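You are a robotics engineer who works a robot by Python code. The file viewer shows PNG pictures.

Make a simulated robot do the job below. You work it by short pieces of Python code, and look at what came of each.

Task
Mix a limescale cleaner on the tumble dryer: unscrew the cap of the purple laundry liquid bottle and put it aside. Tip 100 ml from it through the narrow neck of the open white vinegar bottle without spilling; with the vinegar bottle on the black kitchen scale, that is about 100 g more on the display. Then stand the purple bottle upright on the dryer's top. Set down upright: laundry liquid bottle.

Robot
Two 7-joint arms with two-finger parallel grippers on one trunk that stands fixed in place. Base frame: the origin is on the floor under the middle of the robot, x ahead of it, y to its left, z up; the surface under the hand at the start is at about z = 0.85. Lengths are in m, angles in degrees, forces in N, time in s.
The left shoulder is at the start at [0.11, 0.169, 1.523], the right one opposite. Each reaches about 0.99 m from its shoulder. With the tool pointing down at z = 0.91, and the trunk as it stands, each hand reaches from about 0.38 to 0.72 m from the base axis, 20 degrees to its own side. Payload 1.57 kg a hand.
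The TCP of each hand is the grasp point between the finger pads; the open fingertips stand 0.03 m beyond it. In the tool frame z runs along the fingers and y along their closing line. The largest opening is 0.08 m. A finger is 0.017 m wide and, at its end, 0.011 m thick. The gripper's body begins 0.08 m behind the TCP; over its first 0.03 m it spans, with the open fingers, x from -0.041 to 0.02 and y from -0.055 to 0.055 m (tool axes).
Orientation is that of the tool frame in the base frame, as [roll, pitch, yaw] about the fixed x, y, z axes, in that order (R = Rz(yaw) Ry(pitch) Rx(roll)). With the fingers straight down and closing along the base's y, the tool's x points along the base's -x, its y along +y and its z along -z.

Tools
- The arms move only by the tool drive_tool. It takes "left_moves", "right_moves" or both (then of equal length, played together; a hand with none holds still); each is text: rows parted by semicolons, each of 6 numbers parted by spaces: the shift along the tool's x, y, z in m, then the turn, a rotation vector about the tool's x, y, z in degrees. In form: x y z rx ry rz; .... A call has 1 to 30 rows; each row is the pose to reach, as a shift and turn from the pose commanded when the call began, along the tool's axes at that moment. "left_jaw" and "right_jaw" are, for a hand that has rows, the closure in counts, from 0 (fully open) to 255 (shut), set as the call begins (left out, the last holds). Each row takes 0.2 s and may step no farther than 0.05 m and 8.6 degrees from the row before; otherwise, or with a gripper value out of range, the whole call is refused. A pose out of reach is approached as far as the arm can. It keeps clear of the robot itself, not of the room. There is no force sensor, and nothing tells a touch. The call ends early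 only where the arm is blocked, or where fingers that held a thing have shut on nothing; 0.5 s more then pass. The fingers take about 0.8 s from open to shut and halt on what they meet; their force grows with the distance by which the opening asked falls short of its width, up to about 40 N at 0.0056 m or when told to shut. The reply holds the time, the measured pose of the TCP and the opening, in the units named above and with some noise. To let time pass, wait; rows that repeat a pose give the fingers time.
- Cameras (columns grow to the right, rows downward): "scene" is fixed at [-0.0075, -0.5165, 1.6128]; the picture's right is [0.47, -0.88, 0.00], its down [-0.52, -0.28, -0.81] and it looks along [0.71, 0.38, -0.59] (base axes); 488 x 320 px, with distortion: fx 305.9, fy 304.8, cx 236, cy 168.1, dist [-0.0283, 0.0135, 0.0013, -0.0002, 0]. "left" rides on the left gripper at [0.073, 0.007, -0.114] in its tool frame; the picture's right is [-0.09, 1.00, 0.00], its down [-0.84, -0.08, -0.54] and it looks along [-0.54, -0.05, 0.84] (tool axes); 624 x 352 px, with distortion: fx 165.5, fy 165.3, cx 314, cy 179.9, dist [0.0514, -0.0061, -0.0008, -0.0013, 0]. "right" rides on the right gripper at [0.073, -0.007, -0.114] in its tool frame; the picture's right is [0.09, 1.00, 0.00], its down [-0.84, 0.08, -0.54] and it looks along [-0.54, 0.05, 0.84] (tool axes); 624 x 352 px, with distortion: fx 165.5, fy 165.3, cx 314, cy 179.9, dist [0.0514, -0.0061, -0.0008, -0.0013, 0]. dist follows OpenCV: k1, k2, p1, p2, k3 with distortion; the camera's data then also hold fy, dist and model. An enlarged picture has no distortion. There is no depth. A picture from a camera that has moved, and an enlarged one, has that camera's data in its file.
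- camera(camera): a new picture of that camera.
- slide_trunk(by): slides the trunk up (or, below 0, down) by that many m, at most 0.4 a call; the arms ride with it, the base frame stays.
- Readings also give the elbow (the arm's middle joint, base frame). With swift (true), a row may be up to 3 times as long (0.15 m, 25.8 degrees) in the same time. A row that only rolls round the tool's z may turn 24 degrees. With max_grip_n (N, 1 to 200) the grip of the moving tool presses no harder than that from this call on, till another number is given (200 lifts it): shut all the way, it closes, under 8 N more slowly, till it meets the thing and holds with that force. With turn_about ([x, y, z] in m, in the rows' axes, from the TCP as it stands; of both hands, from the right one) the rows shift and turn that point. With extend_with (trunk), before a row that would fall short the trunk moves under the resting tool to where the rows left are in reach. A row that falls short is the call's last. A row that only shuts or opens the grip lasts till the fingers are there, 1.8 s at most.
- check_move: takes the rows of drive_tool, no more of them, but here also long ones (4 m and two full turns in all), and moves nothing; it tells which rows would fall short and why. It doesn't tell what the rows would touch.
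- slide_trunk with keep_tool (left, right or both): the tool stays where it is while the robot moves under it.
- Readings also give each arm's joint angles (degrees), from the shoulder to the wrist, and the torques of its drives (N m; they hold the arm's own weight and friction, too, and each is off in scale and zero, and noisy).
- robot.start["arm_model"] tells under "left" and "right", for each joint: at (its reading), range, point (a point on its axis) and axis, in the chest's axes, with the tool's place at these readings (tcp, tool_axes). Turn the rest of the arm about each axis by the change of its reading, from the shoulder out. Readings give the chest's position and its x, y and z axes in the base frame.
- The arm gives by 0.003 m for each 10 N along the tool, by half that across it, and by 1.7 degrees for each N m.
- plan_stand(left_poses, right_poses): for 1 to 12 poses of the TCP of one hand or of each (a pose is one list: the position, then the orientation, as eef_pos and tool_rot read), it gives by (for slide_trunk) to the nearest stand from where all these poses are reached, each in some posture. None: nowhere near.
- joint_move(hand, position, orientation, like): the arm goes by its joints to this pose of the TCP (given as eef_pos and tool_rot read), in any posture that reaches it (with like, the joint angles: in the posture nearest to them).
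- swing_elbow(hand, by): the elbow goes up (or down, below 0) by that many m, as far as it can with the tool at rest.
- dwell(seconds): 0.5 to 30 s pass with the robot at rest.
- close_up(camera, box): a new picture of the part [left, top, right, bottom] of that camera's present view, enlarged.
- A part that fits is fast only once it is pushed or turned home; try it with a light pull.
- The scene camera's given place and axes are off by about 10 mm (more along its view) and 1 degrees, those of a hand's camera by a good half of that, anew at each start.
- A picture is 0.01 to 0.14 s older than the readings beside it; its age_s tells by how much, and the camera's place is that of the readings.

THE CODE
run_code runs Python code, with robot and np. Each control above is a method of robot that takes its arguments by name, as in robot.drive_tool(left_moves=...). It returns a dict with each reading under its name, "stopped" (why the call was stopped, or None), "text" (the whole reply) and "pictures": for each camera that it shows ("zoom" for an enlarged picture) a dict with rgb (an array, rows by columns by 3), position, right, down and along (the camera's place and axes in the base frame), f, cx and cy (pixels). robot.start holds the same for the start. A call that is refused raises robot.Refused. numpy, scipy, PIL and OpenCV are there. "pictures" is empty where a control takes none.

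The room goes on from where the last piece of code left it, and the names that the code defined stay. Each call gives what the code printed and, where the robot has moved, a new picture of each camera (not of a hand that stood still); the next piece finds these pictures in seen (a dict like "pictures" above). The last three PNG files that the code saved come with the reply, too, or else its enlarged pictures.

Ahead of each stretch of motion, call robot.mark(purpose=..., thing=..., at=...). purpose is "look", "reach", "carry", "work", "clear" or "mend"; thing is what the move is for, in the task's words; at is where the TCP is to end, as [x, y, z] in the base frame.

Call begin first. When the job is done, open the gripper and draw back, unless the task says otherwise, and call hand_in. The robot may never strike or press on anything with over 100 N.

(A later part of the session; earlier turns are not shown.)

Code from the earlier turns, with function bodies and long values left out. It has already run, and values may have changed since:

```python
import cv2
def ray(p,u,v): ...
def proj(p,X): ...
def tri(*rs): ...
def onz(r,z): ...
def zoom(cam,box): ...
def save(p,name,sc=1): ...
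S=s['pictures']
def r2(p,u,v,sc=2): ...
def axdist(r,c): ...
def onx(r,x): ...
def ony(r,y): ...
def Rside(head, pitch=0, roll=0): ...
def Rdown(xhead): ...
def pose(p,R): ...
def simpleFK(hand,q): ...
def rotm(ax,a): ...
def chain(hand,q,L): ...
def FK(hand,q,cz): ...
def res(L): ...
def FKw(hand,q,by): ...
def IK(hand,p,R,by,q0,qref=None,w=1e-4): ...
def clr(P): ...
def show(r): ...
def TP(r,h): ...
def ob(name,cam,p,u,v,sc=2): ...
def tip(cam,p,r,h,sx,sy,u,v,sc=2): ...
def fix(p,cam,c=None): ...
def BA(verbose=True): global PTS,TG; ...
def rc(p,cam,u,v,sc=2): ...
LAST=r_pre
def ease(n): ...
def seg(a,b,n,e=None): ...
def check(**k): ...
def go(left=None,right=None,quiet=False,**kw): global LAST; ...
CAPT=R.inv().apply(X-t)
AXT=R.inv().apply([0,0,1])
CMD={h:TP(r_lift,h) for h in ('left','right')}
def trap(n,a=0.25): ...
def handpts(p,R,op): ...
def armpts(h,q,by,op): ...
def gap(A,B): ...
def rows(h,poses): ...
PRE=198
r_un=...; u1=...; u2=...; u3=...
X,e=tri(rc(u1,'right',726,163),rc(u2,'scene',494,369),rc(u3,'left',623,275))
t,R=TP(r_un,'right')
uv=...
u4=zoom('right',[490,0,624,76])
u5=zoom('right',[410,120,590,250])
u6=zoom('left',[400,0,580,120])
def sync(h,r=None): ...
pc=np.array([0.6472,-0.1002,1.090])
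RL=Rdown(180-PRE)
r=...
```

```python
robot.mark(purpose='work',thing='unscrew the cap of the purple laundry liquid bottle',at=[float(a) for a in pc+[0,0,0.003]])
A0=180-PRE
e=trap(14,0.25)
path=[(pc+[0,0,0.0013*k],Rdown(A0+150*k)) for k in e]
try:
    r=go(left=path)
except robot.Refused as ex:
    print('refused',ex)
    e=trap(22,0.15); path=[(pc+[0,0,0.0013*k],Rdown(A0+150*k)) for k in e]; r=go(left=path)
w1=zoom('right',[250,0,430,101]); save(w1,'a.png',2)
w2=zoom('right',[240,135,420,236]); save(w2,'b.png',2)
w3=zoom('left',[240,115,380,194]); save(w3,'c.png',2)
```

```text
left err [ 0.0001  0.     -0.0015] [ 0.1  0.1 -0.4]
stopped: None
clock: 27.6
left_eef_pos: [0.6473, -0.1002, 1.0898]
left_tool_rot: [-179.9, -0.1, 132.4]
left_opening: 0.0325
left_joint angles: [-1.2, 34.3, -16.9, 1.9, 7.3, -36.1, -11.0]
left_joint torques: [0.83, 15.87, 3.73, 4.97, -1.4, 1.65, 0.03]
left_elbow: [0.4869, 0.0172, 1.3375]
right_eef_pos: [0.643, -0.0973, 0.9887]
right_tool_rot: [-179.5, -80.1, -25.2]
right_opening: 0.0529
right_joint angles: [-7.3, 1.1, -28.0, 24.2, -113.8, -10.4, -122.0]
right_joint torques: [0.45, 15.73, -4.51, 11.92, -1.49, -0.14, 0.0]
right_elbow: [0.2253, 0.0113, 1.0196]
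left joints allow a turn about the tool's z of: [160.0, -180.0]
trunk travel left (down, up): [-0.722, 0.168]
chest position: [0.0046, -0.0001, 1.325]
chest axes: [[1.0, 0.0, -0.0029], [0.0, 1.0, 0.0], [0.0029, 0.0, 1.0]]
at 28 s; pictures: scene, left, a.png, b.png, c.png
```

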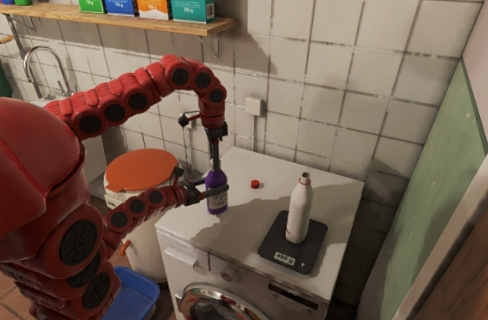

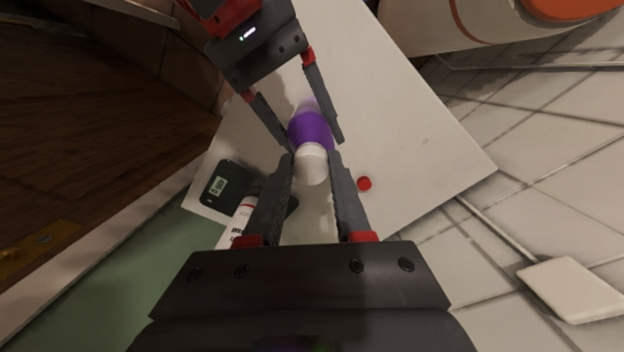

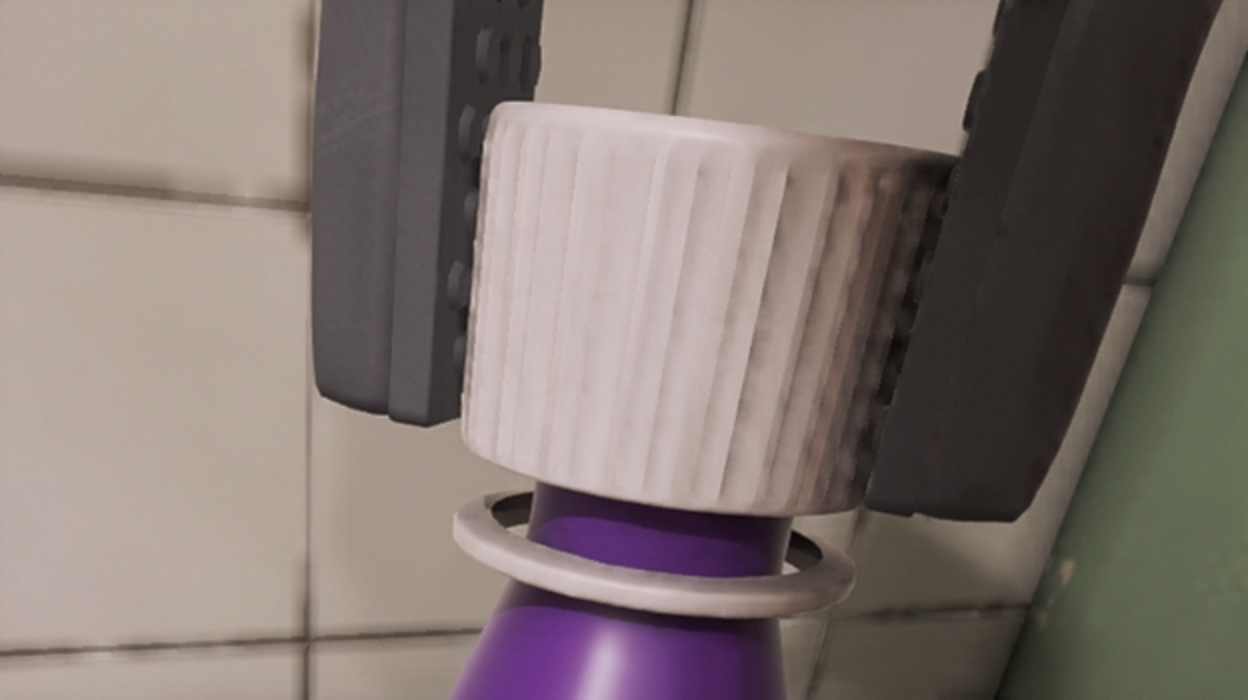

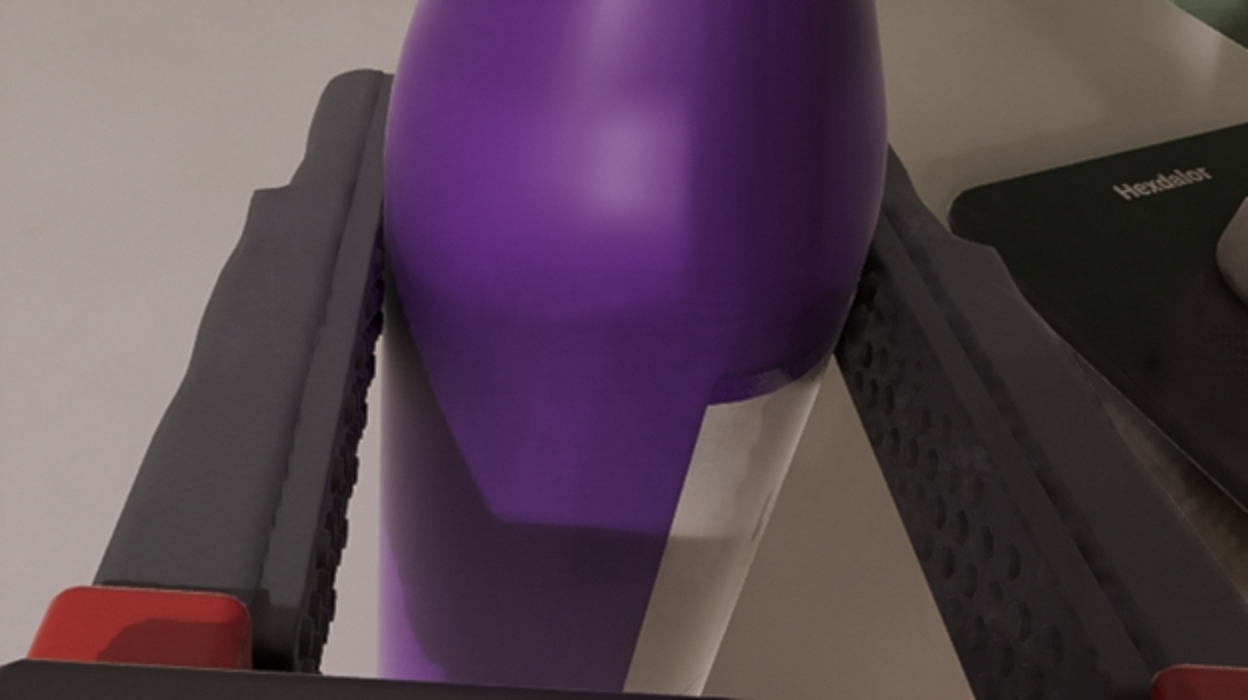

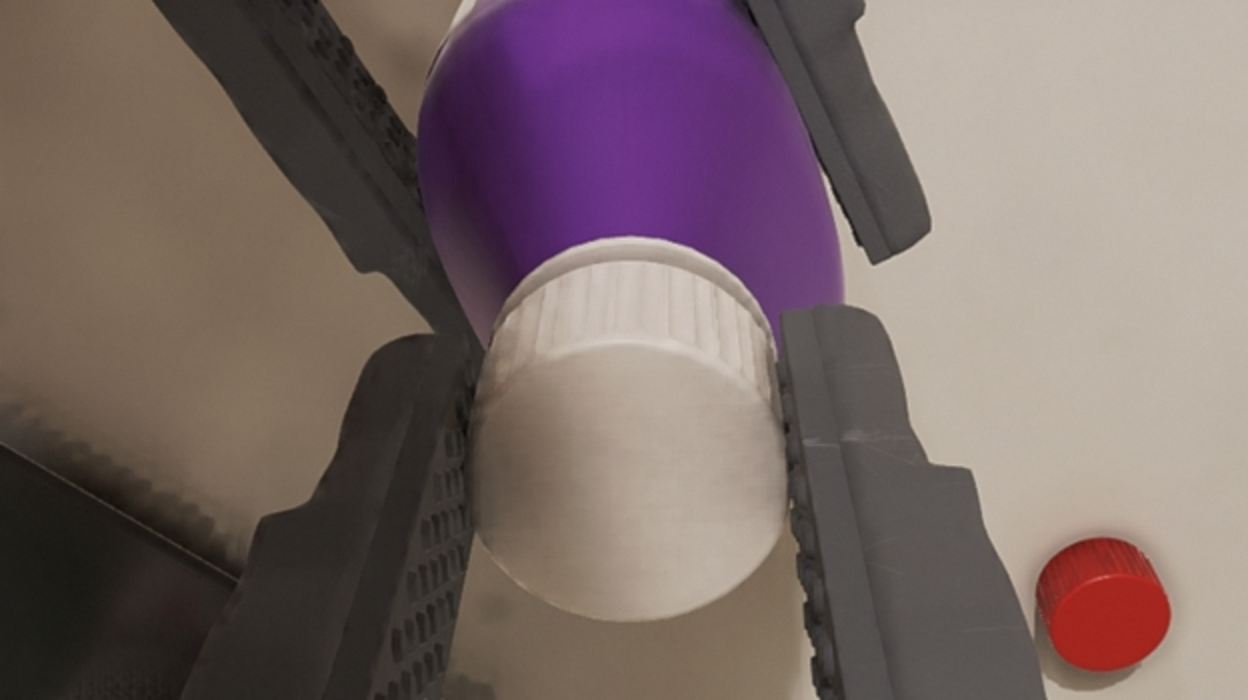

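```python
e=trap(14,0.25)
path=[(pc+[0,0,0.0013+0.0042*k],Rdown(A0+150+176*k)) for k in e]
r=go(left=path)
w1=zoom('right',[250,0,430,101]); save(w1,'a.png',2)
w2=zoom('scene',[174,135,254,187]); save(w2,'b.png',2)
```

```text
left err [ 0.0021  0.0015 -0.0007] [ 0.2  0.1 -0.3]
stopped: None
clock: 31.0
left_eef_pos: [0.6493, -0.0987, 1.0948]
left_tool_rot: [-179.8, -0.1, -51.7]
left_opening: 0.0325
left_joint angles: [-2.3, 35.6, -16.2, 0.4, 8.9, -35.1, 164.3]
left_joint torques: [0.51, 13.27, 2.23, 1.48, -0.39, -1.31, 0.06]
left_elbow: [0.4853, 0.0133, 1.3484]
right_eef_pos: [0.6428, -0.0979, 0.9902]
right_tool_rot: [-179.6, -80.5, -25.2]
right_opening: 0.0531
right_joint angles: [-8.0, 1.1, -27.8, 24.4, -114.0, -10.5, -121.8]
right_joint torques: [0.28, 17.21, -4.69, 9.82, -1.16, 0.43, 0.07]
right_elbow: [0.2242, 0.0128, 1.0129]
left joints allow a turn about the tool's z of: [330.0, -10.0]
trunk travel left (down, up): [-0.722, 0.168]
chest position: [0.0049, 0.0006, 1.3206]
chest axes: [[1.0, 0.0, -0.003], [0.0, 1.0, 0.0001], [0.003, -0.0001, 1.0]]
at 31 s; pictures: scene, left, a.png, b.png
```

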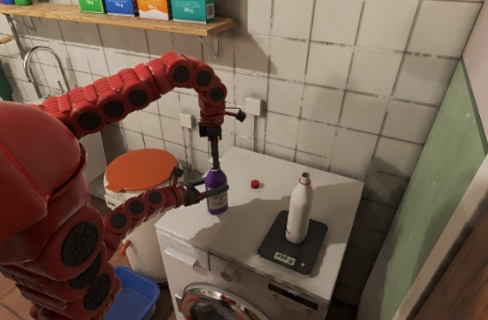

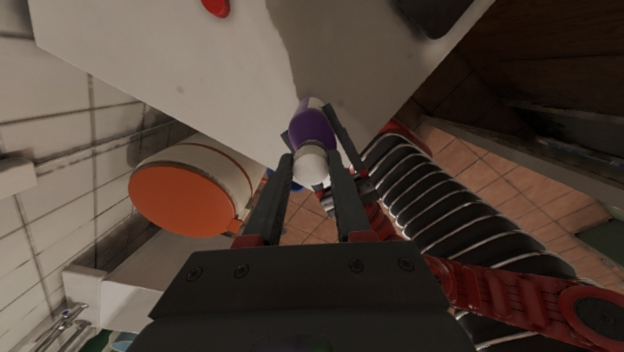

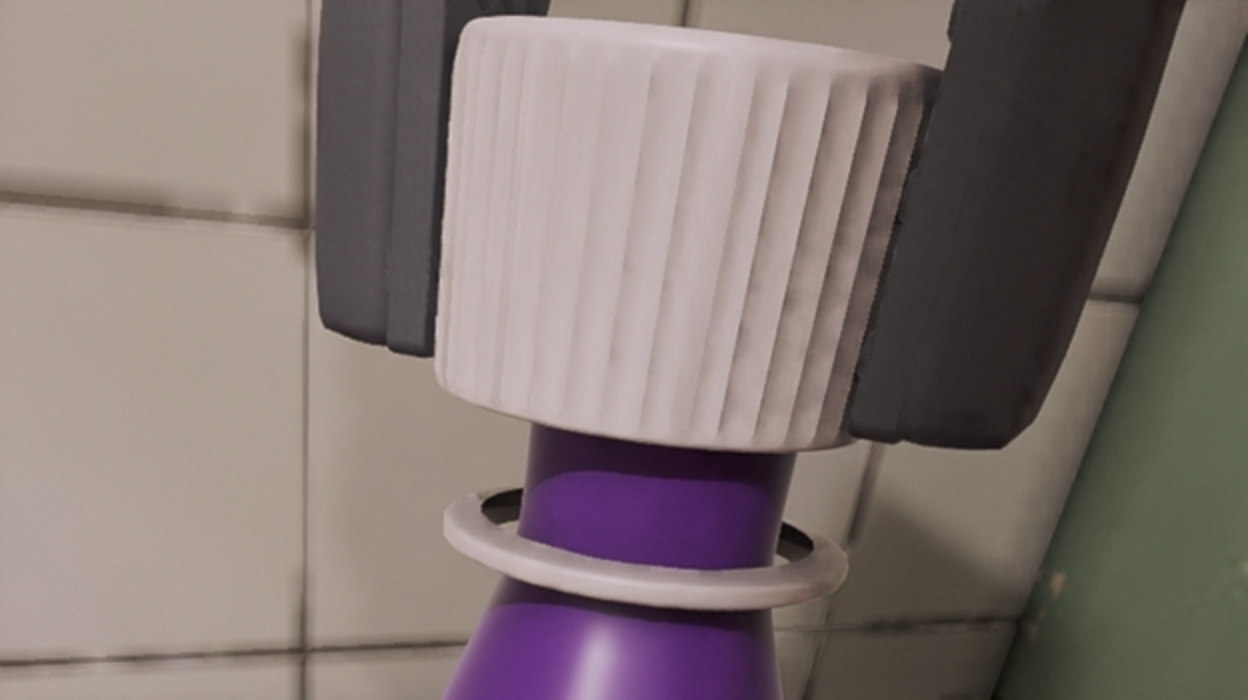

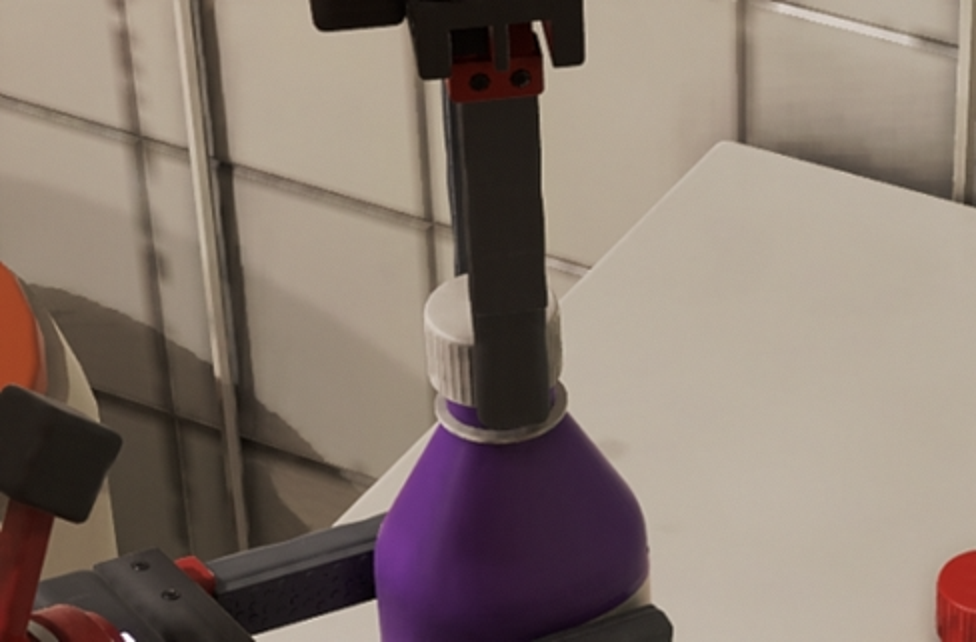

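```python
CAPDOWN=np.array([0.61,-0.01,0.882])
robot.mark(purpose='carry',thing='cap of the purple laundry liquid bottle',at=[float(a) for a in CAPDOWN])
r=go(left=seg(CMD['left'],(CMD['left'][0]+[-0.001,-0.001,0.032],CMD['left'][1]),5)); r_off=r
x1=zoom('right',[250,0,430,101]); save(x1,'a.png',2)
x2=zoom('scene',[174,135,254,187]); save(x2,'b.png',2)
x3=zoom('scene',[174,165,254,217]); save(x3,'c.png',2)
x4=zoom('right',[240,135,420,236]); x5=zoom('right',[240,70,420,171])
```

```text
left err [ 0.0017  0.0004 -0.0012] [ 0.3  0.1 -0.2]
stopped: None
clock: 32.3
left_eef_pos: [0.6479, -0.1008, 1.1263]
left_tool_rot: [-179.7, -0.1, -51.8]
left_opening: 0.0325
left_joint angles: [-5.5, 36.6, -14.0, 0.6, 9.2, -36.5, 163.3]
left_joint torques: [-1.11, 13.89, 2.04, 2.61, -0.11, 0.04, 0.04]
left_elbow: [0.4821, 0.0114, 1.3663]
right_eef_pos: [0.6431, -0.0982, 0.99]
right_tool_rot: [-178.5, -80.5, -26.4]
right_opening: 0.0531
right_joint angles: [-7.8, 1.1, -28.0, 24.4, -113.9, -10.4, -122.0]
right_joint torques: [-0.76, 17.78, -5.25, 7.45, -1.28, 2.21, -0.08]
right_elbow: [0.2261, 0.0124, 1.0136]
left joints allow a turn about the tool's z of: [330.0, -10.0]
trunk travel left (down, up): [-0.722, 0.168]
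chest position: [0.0048, 0.0005, 1.3206]
chest axes: [[1.0, 0.0001, -0.003], [-0.0001, 1.0, 0.0003], [0.003, -0.0003, 1.0]]
at 32 s; pictures: scene, left, a.png, b.png, c.png
```

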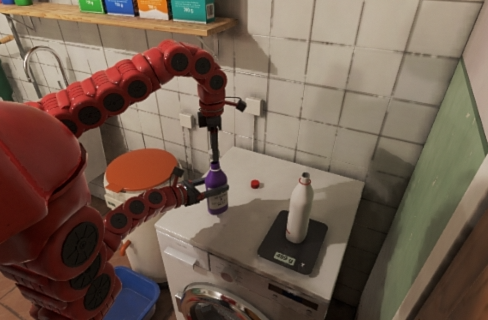

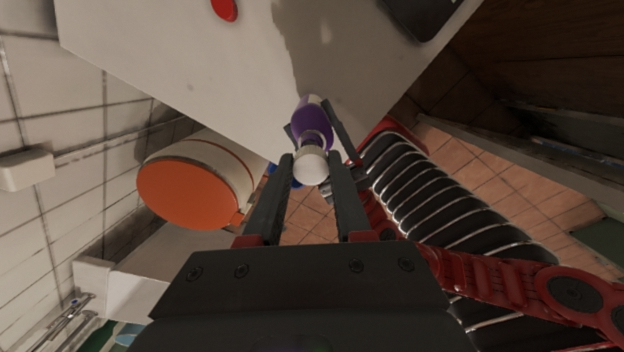

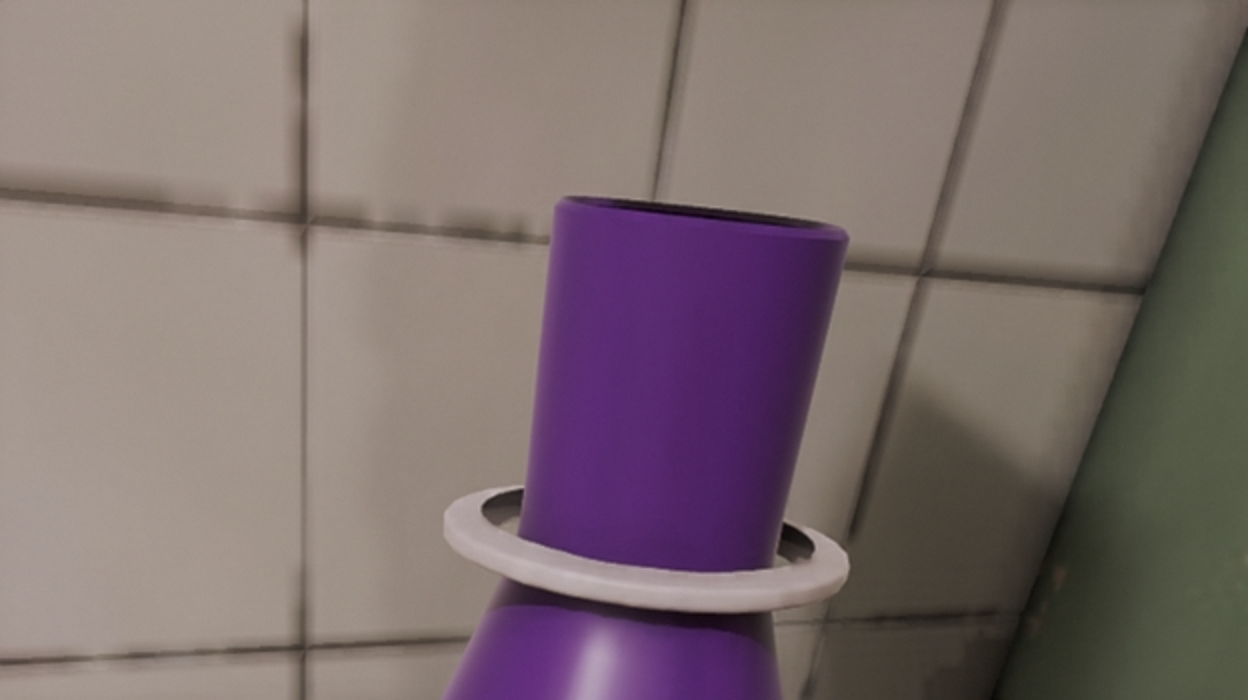

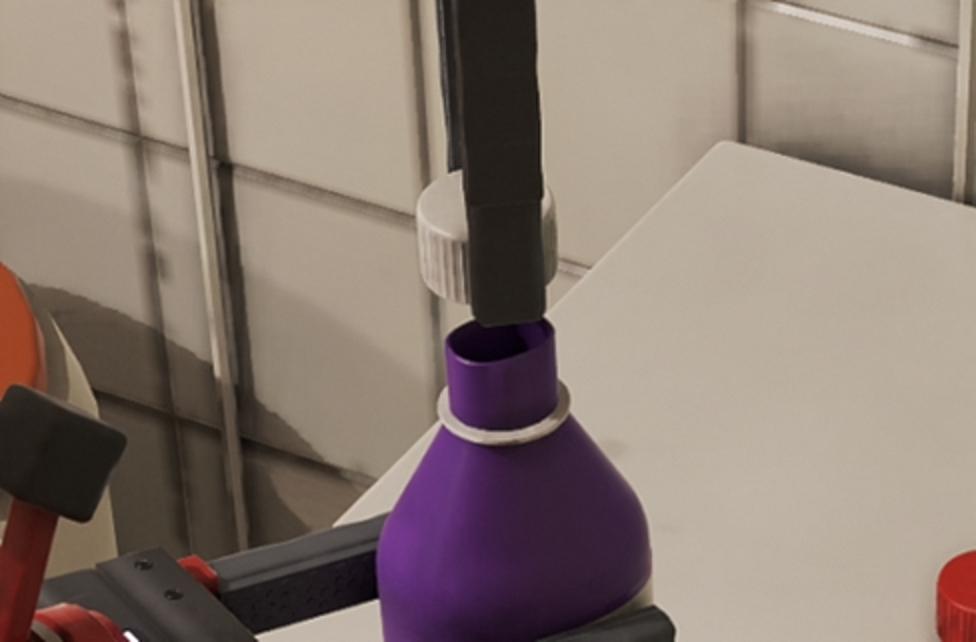

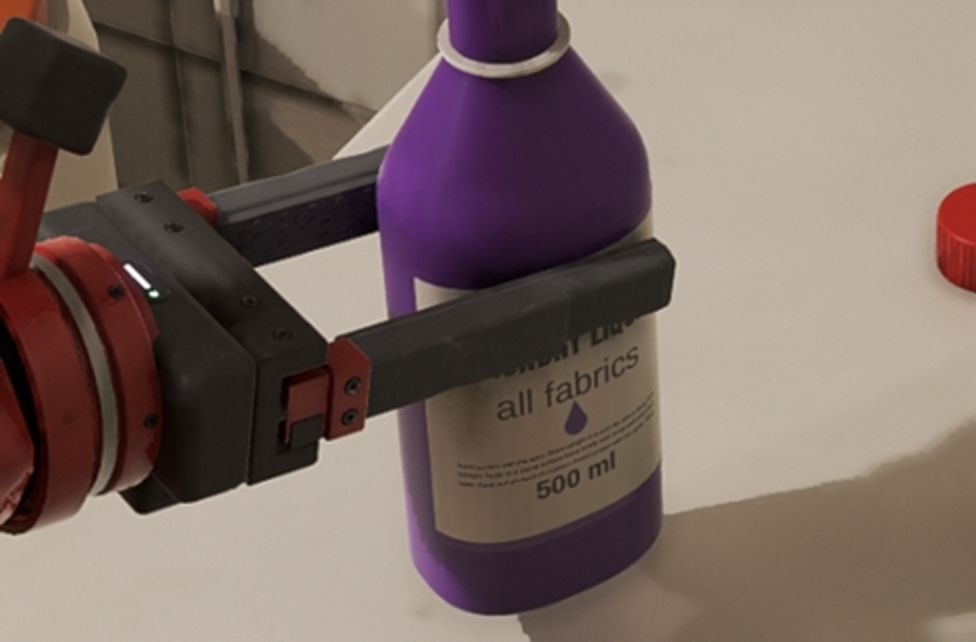

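```python
t,R=TP(r_off,'right')
Xn,e=tri(rc(x1,'right',702,217),rc(x2,'scene',501,338)); print(Xn,e); NECK=R.inv().apply(Xn-t)
Xr,e=tri(rc(x1,'right',646,543),rc(x2,'scene',503,408)); print(Xr,e); RING=R.inv().apply(Xr-t)
print(NECK,RING,CAPT)
rim=[(447,343),(452,354),(466,363),(490,363),(515,357),(540,345),(554,330),(549,319),(470,320),(455,329)]
A=np.array([onz(rc(x2,'scene',*q),Xn[2]) for q in rim]); print(cv2.fitEllipse((A[:,:2]*1000).astype(np.float32)))
sync('left'); sync('right')
N=20
pS=np.array([0.73,-0.255,1.06]); RS=Rside(-28,10)
pathR=seg(CMD['right'],(pS,RS),14); pathR+=[pathR[-1]]*(N-14)
# the bottle rises only once it is out from under the cap
z0=CMD['right'][0][2]; ez=np.r_[np.zeros(4),ease(12),np.ones(N-16)]
pathR=[(np.r_[p[:2],z0+(pS[2]-z0)*k],R) for (p,R),k in zip(pathR,ez)]
CAPDOWN=np.array([0.625,-0.005,0.880])
pl0=CMD['left'][0]; exy=np.r_[ease(11),np.ones(N-11)]; ez=np.r_[np.zeros(4),ease(N-4)]
pathL=[(pl0+(CAPDOWN-pl0)*np.array([a,a,b]),Rdown(-52-12*a)) for a,b in zip(exy,ez)]
BYc=r_off['chest position'][2]-1.4386
qr=np.array(r_off['right_joint angles']); ql=np.array(r_off['left_joint angles'])
def botpts(p,R): return np.array([np.r_[p+R.apply(NECK-AXT*d),0.016 if d<0.03 else 0.038] for d in (0.015,0.06,0.09,0.12,0.16)])
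for i in range(0,N):
    qr,e1,_=IK('right',*pathR[i],BYc,qr); ql,e2,_=IK('left',*pathL[i],BYc,ql)
    AL=armpts('left',ql,BYc,0.035)
    print(i,qr.round(0),ql.round(0),round(e1,4),round(e2,4),round(gap(armpts('right',qr,BYc,0.053),AL),3),round(gap(botpts(*pathR[i]),AL),3),clr(FKw('right',qr,BYc)[0]))
check(left=pathL,right=pathR)
```

```text
[ 0.6475 -0.1002  1.0746] [5.385647775576692e-05, 5.385647775595197e-05]
[ 0.6468 -0.1001  1.0536] [0.000356498611876748, 0.0003564986118769748]
[ 0.0842 -0.0004 -0.0092] [ 0.0634 -0.0001 -0.0065] [ 0.0861 -0.0005 -0.0117]
((648.1593627929688, -99.39995574951172), (20.916221618652344, 28.950424194335938), 63.727317810058594)
0 [  -7.    1.  -29.   25. -114.  -10. -124.] [ -5.  37. -14.   1.  10. -37. 163.] 0.0 0.0 0.062 0.024 (np.float64(0.167), np.float64(0.371))
1 [  -6.    1.  -29.   25. -113.  -10. -125.] [ -2.  37. -16.   1.  11. -37. 163.] 0.0 0.0 0.051 0.025 (np.float64(0.167), np.float64(0.364))
2 [  -4.    1.  -29.   24. -112.  -10. -127.] [  3.  37. -18.   1.  13. -37. 162.] 0.0 0.0 0.037 0.032 (np.float64(0.167), np.float64(0.354))
3 [  -1.    1.  -29.   24. -110.   -9. -129.] [  8.  37. -21.   1.  15. -37. 162.] 0.0 0.0 0.021 0.049 (np.float64(0.167), np.float64(0.34))
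4 [   2.    1.  -30.   24. -108.   -8. -132.] [ 13.  37. -24.   2.  16. -37. 161.] 0.0 0.0 0.013 0.072 (np.float64(0.168), np.float64(0.324))
5 [   6.    1.  -31.   24. -105.   -7. -136.] [ 19.  37. -26.   2.  17. -37. 160.] 0.0 0.0 0.022 0.095 (np.float64(0.172), np.float64(0.305))
6 [  10.    1.  -32.   23. -102.   -7. -141.] [ 24.  37. -29.   2.  18. -37. 158.] 0.0 0.0 0.044 0.118 (np.float64(0.177), np.float64(0.286))
7 [  15.    2.  -33.   23.  -99.   -6. -147.] [ 29.  36. -31.   3.  17. -36. 157.] 0.0 0.0 0.05 0.13 (np.float64(0.184), np.float64(0.267))
8 [  19.    2.  -35.   23.  -96.   -6. -154.] [ 32.  36. -33.   2.  16. -35. 155.] 0.0 0.0 0.055 0.131 (np.float64(0.193), np.float64(0.248))
9 [  23.    2.  -36.   22.  -92.   -5. -160.] [ 34.  35. -35.   2.  14. -34. 154.] 0.0 0.0 0.057 0.133 (np.float64(0.202), np.float64(0.232))
10 [  25.    3.  -36.   22.  -87.   -6. -165.] [ 35.  34. -36.   2.  11. -33. 153.] 0.0 0.0 0.057 0.131 (np.float64(0.211), np.float64(0.218))
11 [  26.    3.  -36.   22.  -83.   -6. -168.] [ 35.  33. -36.   1.   9. -32. 153.] 0.0 0.0 0.056 0.128 (np.float64(0.219), np.float64(0.208))
12 [  26.    3.  -36.   22.  -81.   -7. -171.] [ 35.  32. -36.   0.   6. -31. 153.] 0.0 0.0 0.05 0.127 (np.float64(0.227), np.float64(0.202))
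13 [  26.    4.  -36.   22.  -80.   -7. -172.] [ 34.  31. -35.  -0.   3. -30. 152.] 0.0 0.0 0.046 0.127 (np.float64(0.232), np.float64(0.199))
14 [  25.    4.  -36.   22.  -80.   -7. -172.] [ 33.  30. -35.  -1.   1. -29. 152.] 0.0002 0.0 0.044 0.127 (np.float64(0.236), np.float64(0.2))
15 [  25.    4.  -36.   22.  -80.   -7. -172.] [ 32.  29. -34.  -1.  -2. -28. 152.] 0.0003 0.0 0.045 0.128 (np.float64(0.237), np.float64(0.2))
16 [  25.    4.  -36.   22.  -80.   -7. -172.] [ 31.  29. -33.  -1.  -3. -28. 152.] 0.0003 0.0 0.049 0.127 (np.float64(0.237), np.float64(0.2))
17 [  25.    4.  -36.   22.  -80.   -7. -172.] [ 30.  28. -32.  -2.  -5. -27. 151.] 0.0003 0.0 0.051 0.127 (np.float64(0.237), np.float64(0.2))
18 [  25.    4.  -36.   22.  -80.   -7. -172.] [ 29.  28. -32.  -2.  -5. -27. 151.] 0.0003 0.0 0.051 0.128 (np.float64(0.237), np.float64(0.2))
19 [  25.    4.  -36.   22.  -80.   -7. -172.] [ 29.  28. -32.  -2.  -6. -27. 151.] 0.0003 0.0 0.051 0.128 (np.float64(0.237), np.float64(0.2))
every row is in reach
at 32 s; pictures: scene
```

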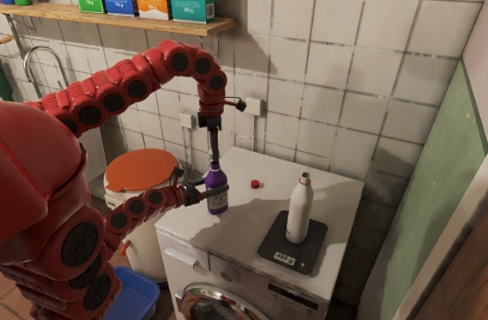

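```python
def simulate(pathL,pathR,r0,opl=0.035,every=2):
    by=r0['chest position'][2]-1.4386
    qr=np.array(r0['right_joint angles']); ql=np.array(r0['left_joint angles']); mg=1
    for i in range(len(pathR)):
        qr,e1,_=IK('right',*pathR[i],by,qr); ql,e2,_=IK('left',*pathL[i],by,ql)
        AL=armpts('left',ql,by,opl); g=gap(armpts('right',qr,by,0.053),AL); mg=min(mg,g)
        if i%every==every-1: print(i,qr.round(0),ql.round(0),round(e1,4),round(e2,4),round(g,3),round(gap(botpts(*pathR[i]),AL),3),*clr(FKw('right',qr,by)[0]))
    print('min gap',mg)
N=20
pS=np.array([0.74,-0.25,1.02]); RS=Rside(-36,10)
pathR=[CMD['right']]*2+seg(CMD['right'],(pS,RS),14); pathR+=[pathR[-1]]*(N-16)
CAPDOWN=np.array([0.67,0.0,0.880])
exy=np.r_[ease(8),np.ones(N-8)]; ez=np.r_[np.zeros(4),ease(N-4)]
pathL=[(pl0+(CAPDOWN-pl0)*np.array([a,a,b]),Rdown(-52-4*a)) for a,b in zip(exy,ez)]
simulate(pathL,pathR,r_off)
check(left=pathL,right=pathR)
```

```text
1 [  -8.    1.  -29.   25. -114.  -10. -124.] [ -2.  37. -15.   1.  11. -37. 162.] 0.0 0.0 0.06 0.021 0.167 0.373
3 [  -6.    1.  -29.   24. -113.  -10. -125.] [  6.  37. -18.   1.  13. -37. 159.] 0.0 0.0 0.05 0.036 0.168 0.365
5 [  -2.    2.  -29.   24. -112.  -10. -127.] [ 14.  37. -21.   1.  14. -36. 155.] 0.0 0.0 0.055 0.078 0.173 0.343
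7 [   4.    3.  -29.   23. -109.  -10. -129.] [ 18.  36. -23.   1.  13. -36. 154.] 0.0 0.0 0.055 0.107 0.179 0.311
9 [  10.    4.  -29.   22. -107.  -10. -130.] [ 19.  34. -24.   1.  10. -34. 154.] 0.0 0.0 0.06 0.114 0.185 0.275
11 [  15.    5.  -28.   21. -105.  -11. -130.] [ 20.  32. -25.   1.   5. -32. 154.] 0.0 0.0 0.052 0.114 0.191 0.244
13 [  18.    6.  -27.   20. -103.  -11. -129.] [ 18.  30. -24.   0.   1. -30. 153.] 0.0 0.0 0.042 0.117 0.195 0.223
15 [  19.    7.  -27.   19. -103.  -12. -128.] [ 15.  29. -22.  -0.  -2. -29. 152.] 0.0 0.0 0.048 0.121 0.197 0.215
17 [  19.    7.  -27.   19. -103.  -12. -128.] [ 12.  28. -19.  -0.  -4. -28. 151.] 0.0 0.0 0.047 0.121 0.197 0.215
19 [  19.    7.  -27.   19. -103.  -12. -128.] [ 11.  27. -18.  -0.  -5. -28. 151.] 0.0 0.0 0.046 0.121 0.197 0.215
min gap 0.042051767534417465
every row is in reach
at 32 s; pictures: scene
```

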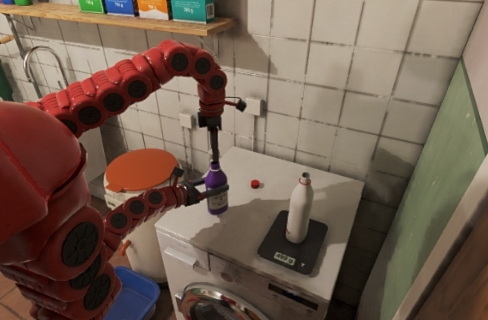

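```python
robot.mark(purpose='carry',thing='cap of the purple laundry liquid bottle, aside on the dryer',at=[float(a) for a in CAPDOWN])
r=go(left=pathL,right=pathR); r_st=r
uv=proj(fix(S['scene'],'scene'),CAPDOWN-[0,0,0.02])[0]
y1=zoom('scene',[uv[0]-40,uv[1]-30,uv[0]+40,uv[1]+22]); save(y1,'a.png',2)
y2=zoom('left',[240,115,380,194]); save(y2,'b.png',2)
y3=zoom('scene',[245,138,335,197]); save(y3,'c.png',2)
```

```text
left err [-0.0003  0.0002 -0.0002] [0.2 0.1 0.1]
right err [-0.0006 -0.0003  0.0001] [0.22 0.4  0.25]
stopped: None
clock: 36.7
left_eef_pos: [0.6697, 0.0002, 0.8798]
left_tool_rot: [-179.8, -0.1, -56.1]
left_opening: 0.0325
left_joint angles: [9.3, 28.9, -17.7, -2.5, -2.1, -25.7, 150.5]
left_joint torques: [-0.34, 9.84, -0.38, 0.42, 0.04, -0.5, 0.08]
left_elbow: [0.504, 0.0805, 1.209]
right_eef_pos: [0.7394, -0.2503, 1.0201]
right_tool_rot: [-178.3, -80.4, -37.5]
right_opening: 0.0531
right_joint angles: [18.6, 6.7, -26.0, 19.2, -103.1, -11.6, -126.1]
right_joint torques: [-0.44, 21.12, -7.25, 8.75, -1.34, 2.45, -0.07]
right_elbow: [0.3483, -0.0661, 1.0376]
left joints allow a turn about the tool's z of: [320.0, -30.0]
right joints allow a turn about the tool's z of: [300.0, -60.0]
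trunk travel left (down, up): [-0.722, 0.168]
chest position: [0.0042, -0.0005, 1.3234]
chest axes: [[1.0, 0.0, -0.0033], [0.0, 1.0, 0.0002], [0.0033, -0.0002, 1.0]]
at 37 s; pictures: scene, right, left, a.png, b.png, c.png
```

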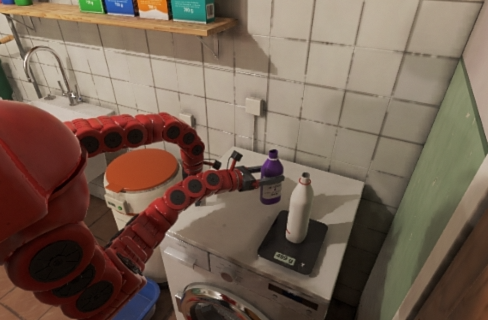

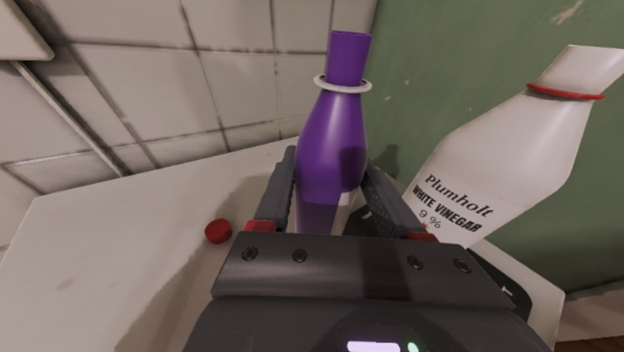

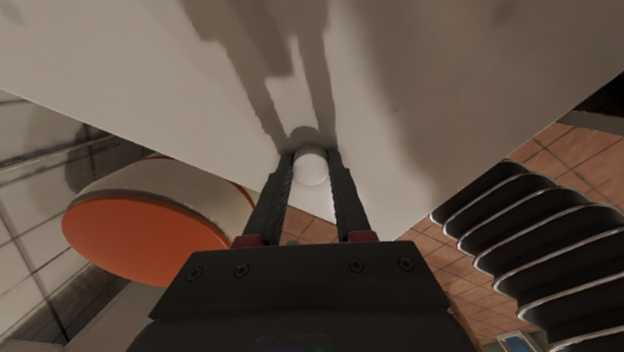

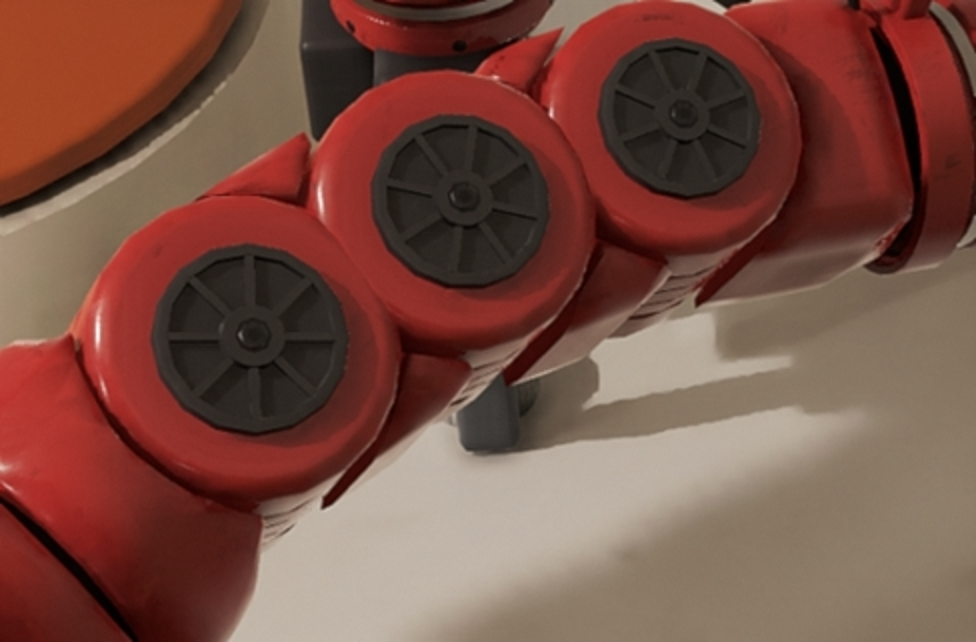

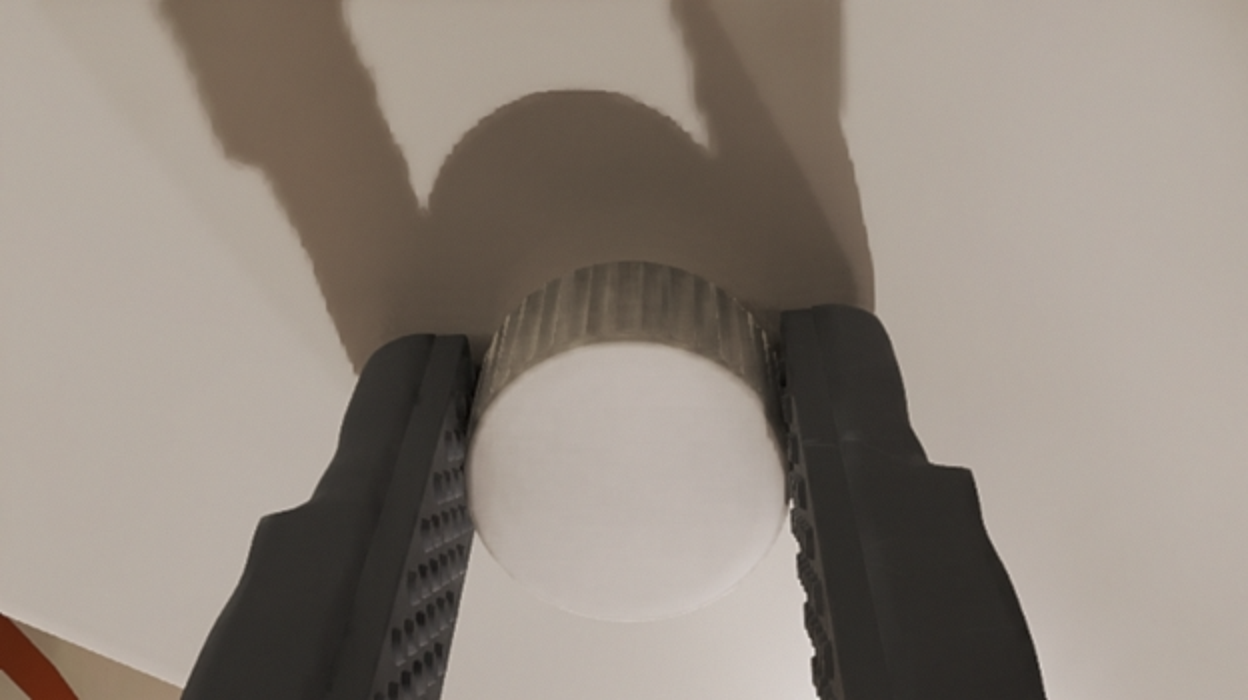

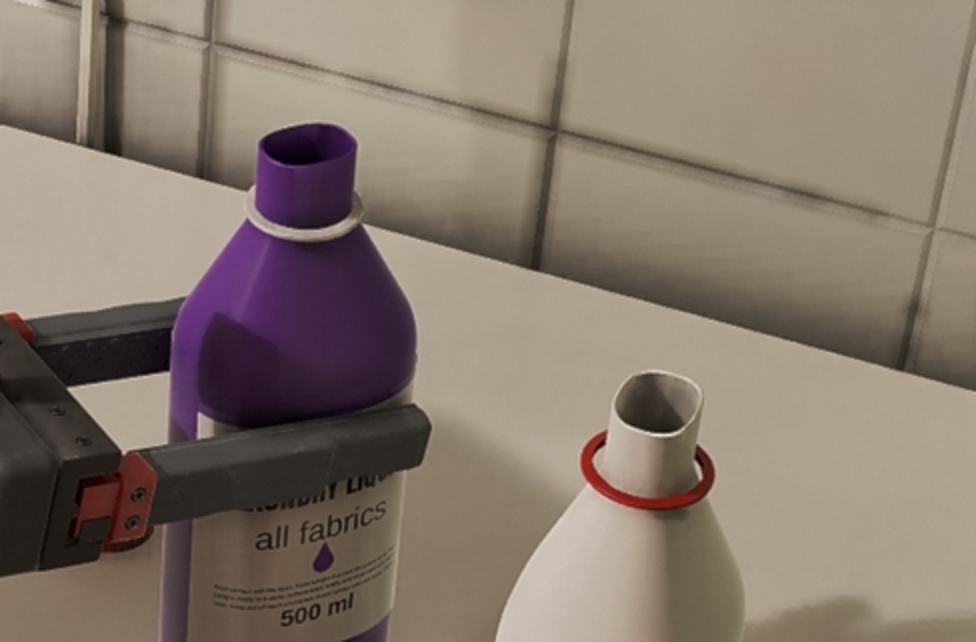

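```python
y4=zoom('right',[484,30,624,110]); save(y4,'a.png',2)
y5=zoom('right',[250,0,430,101]); save(y5,'b.png',2)
LP=np.array([0.62,0.19,1.04])
robot.mark(purpose='clear',thing='cap of the purple laundry liquid bottle',at=[float(a) for a in LP])
r=go(left=[CMD['left']],left_jaw=70,quiet=True); print(r['left_opening'])
N=11; pl0=CMD['left'][0]; ez=ease(N); exy=np.r_[np.zeros(3),ease(N-3)]
pathL=[(pl0+(LP-pl0)*np.array([a,a,b]),Rdown(-56-25*a)) for a,b in zip(exy,ez)]
if r['left_opening']>0.05 and 'every row' in check(left=pathL): r=go(left=pathL)
y6=zoom('right',[380,170,520,249]); save(y6,'c.png',2)
```

```text
0.0582
left hand would fall short: row 8, 9, 10, 11 (row 8: joint 2, 3 at its end (1 is at the shoulder); short by 0.033 m and 4.0 degrees; the last pose is in reach with the trunk moved by 0.15 m; with extend_with the robot looks for a place from which the rows are in reach)
at 37 s; pictures: scene, left, a.png, b.png, c.png
```

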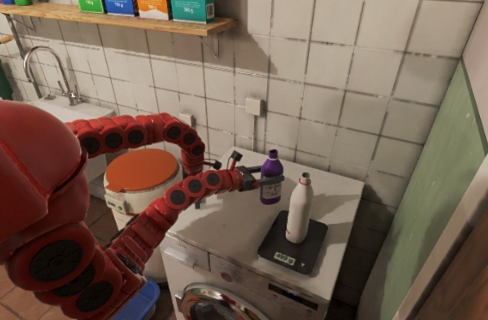

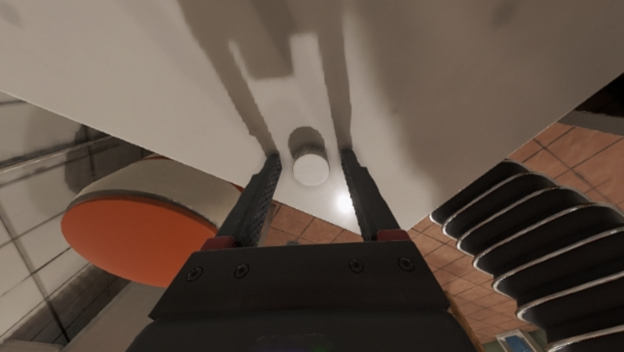

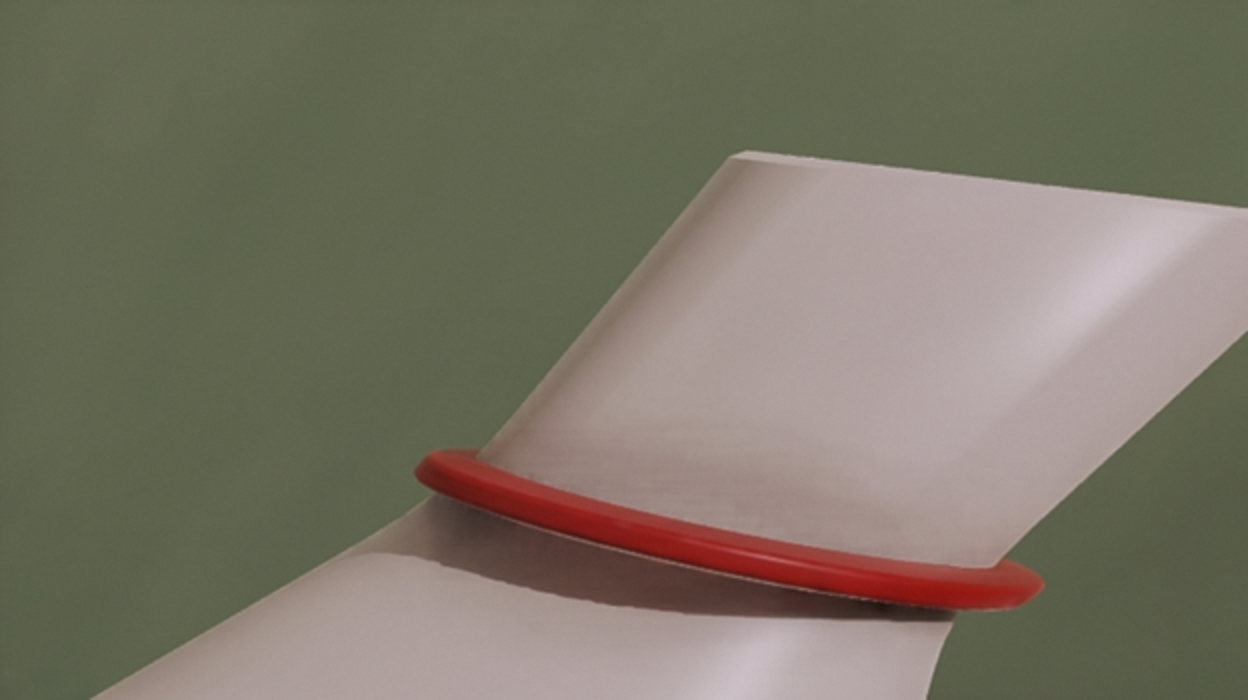

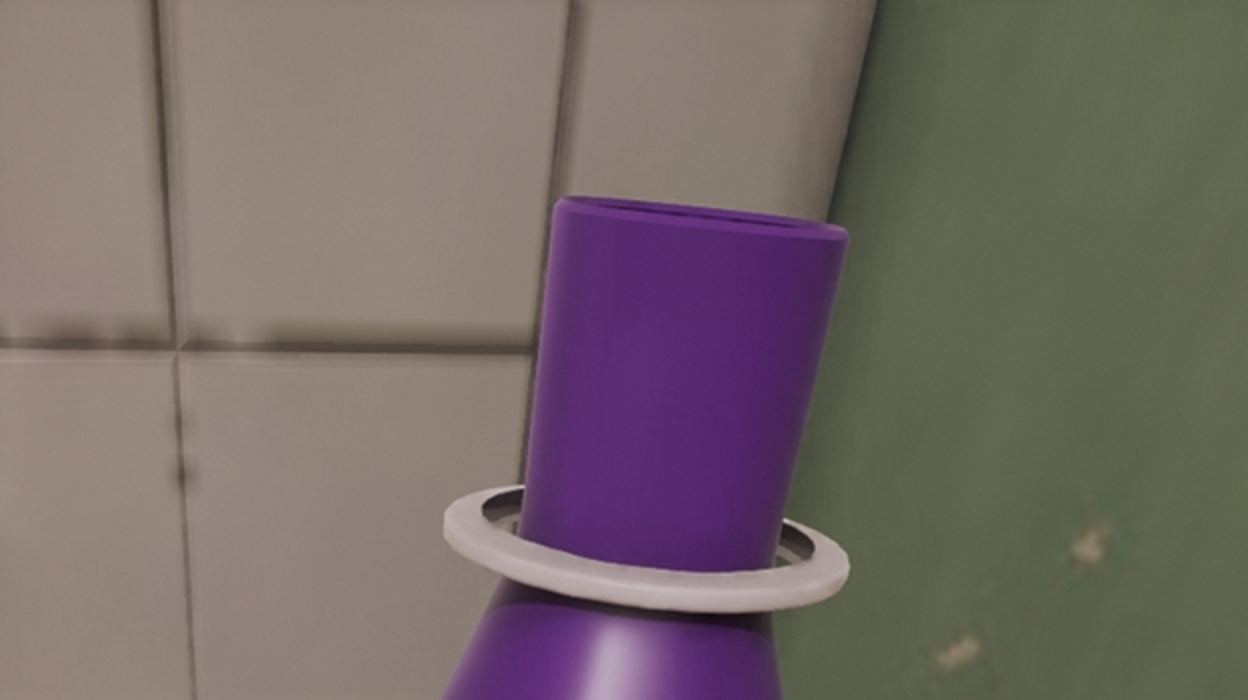

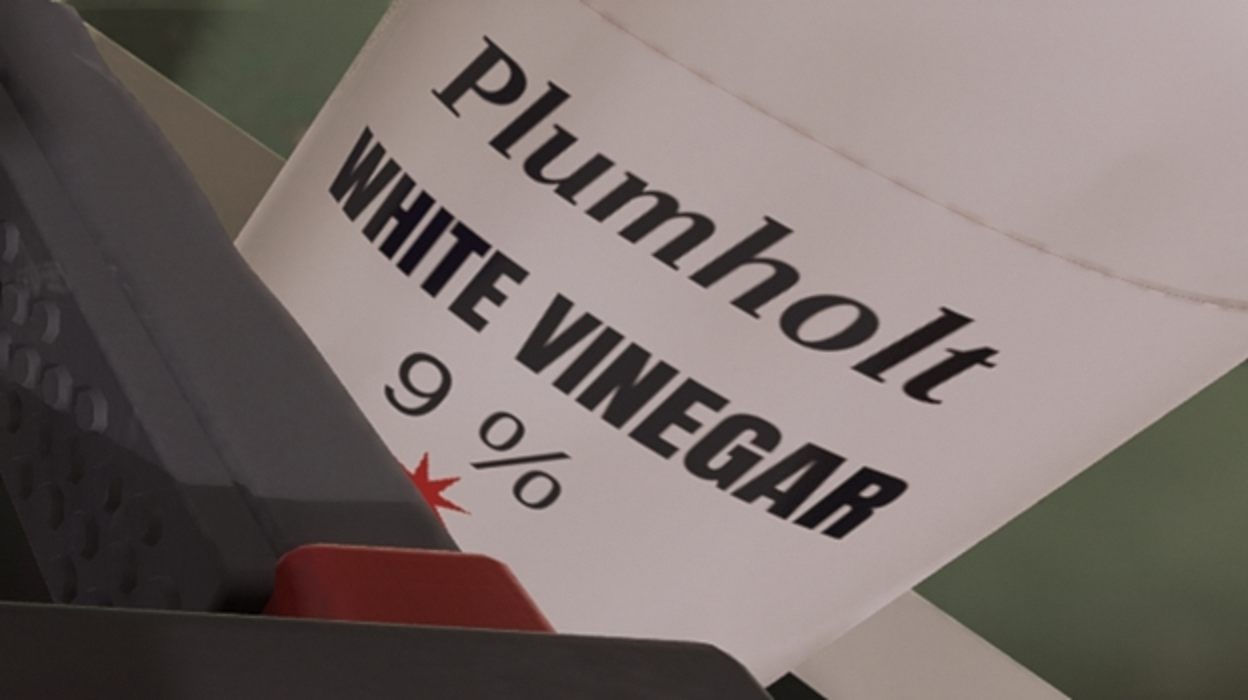

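```python
save(x4,'a.png',2)
y7=zoom('scene',[250,140,330,192]); save(y7,'b.png',3)
t,R=TP(r_st,'right')
Xn,e=tri(rc(y5,'right',702,217),rc(y3,'scene',307.5,144.5)); print(R.inv().apply(Xn-t),e)
Xr,e=tri(rc(y5,'right',646,543),rc(y3,'scene',304,209)); print(R.inv().apply(Xr-t),e)
def toolray(ray_,r_):
    t,R=TP(r_,'right'); return R.inv().apply(ray_[0]-t),R.inv().apply(ray_[1])
AX=np.array([0.986,-0.003,-0.165]); AX/=np.linalg.norm(AX)
ey=np.array([0,1.,0]); ey-=AX*(ey@AX); ey/=np.linalg.norm(ey); ezz=np.cross(AX,ey)
def cyl(ry,rad):
    o,d=ry; o2=np.array([(o-NECK)@ey,(o-NECK)@ezz]); d2=np.array([d@ey,d@ezz])
    a=d2@d2;b=2*o2@d2;c=o2@o2-rad**2; tt=(-b-np.sqrt(b*b-4*a*c))/2/a; P=o2+tt*d2
    return np.degrees(np.arctan2(P[1],P[0])),(o+tt*d-NECK)@AX
print(cyl(toolray(rc(y3,'scene',323,559),r_st),0.0262),cyl(toolray(rc(x3,'scene',576,422),r_off),0.0262))
print('vinegar ring',tri(rc(y4,'right',722,527),rc(y3,'scene',649,468),rc(u4,'right',653,309)))
print('vinegar top height',axdist(rc(y4,'right',1000,184),PTS['mouth']))
```

```text
[ 0.0845 -0.0023 -0.01  ] [0.00029833068883407834, 0.000298330688834034]
[ 0.0636 -0.0018 -0.0061] [0.0007391396562866074, 0.000739139656286302]
(np.float64(-3.92869042765048), np.float64(-0.13137247300482557)) (np.float64(-1.2288882682119855), np.float64(-0.13345051360288834))
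vinegar ring (array([ 0.6701, -0.3761,  1.086 ]), [0.00021823628737276622, 4.7071118149906055e-05, 0.0002206204307176519])
vinegar top height (0.002, 1.1071, -87.8)
at 37 s; pictures: a.png, b.png
```

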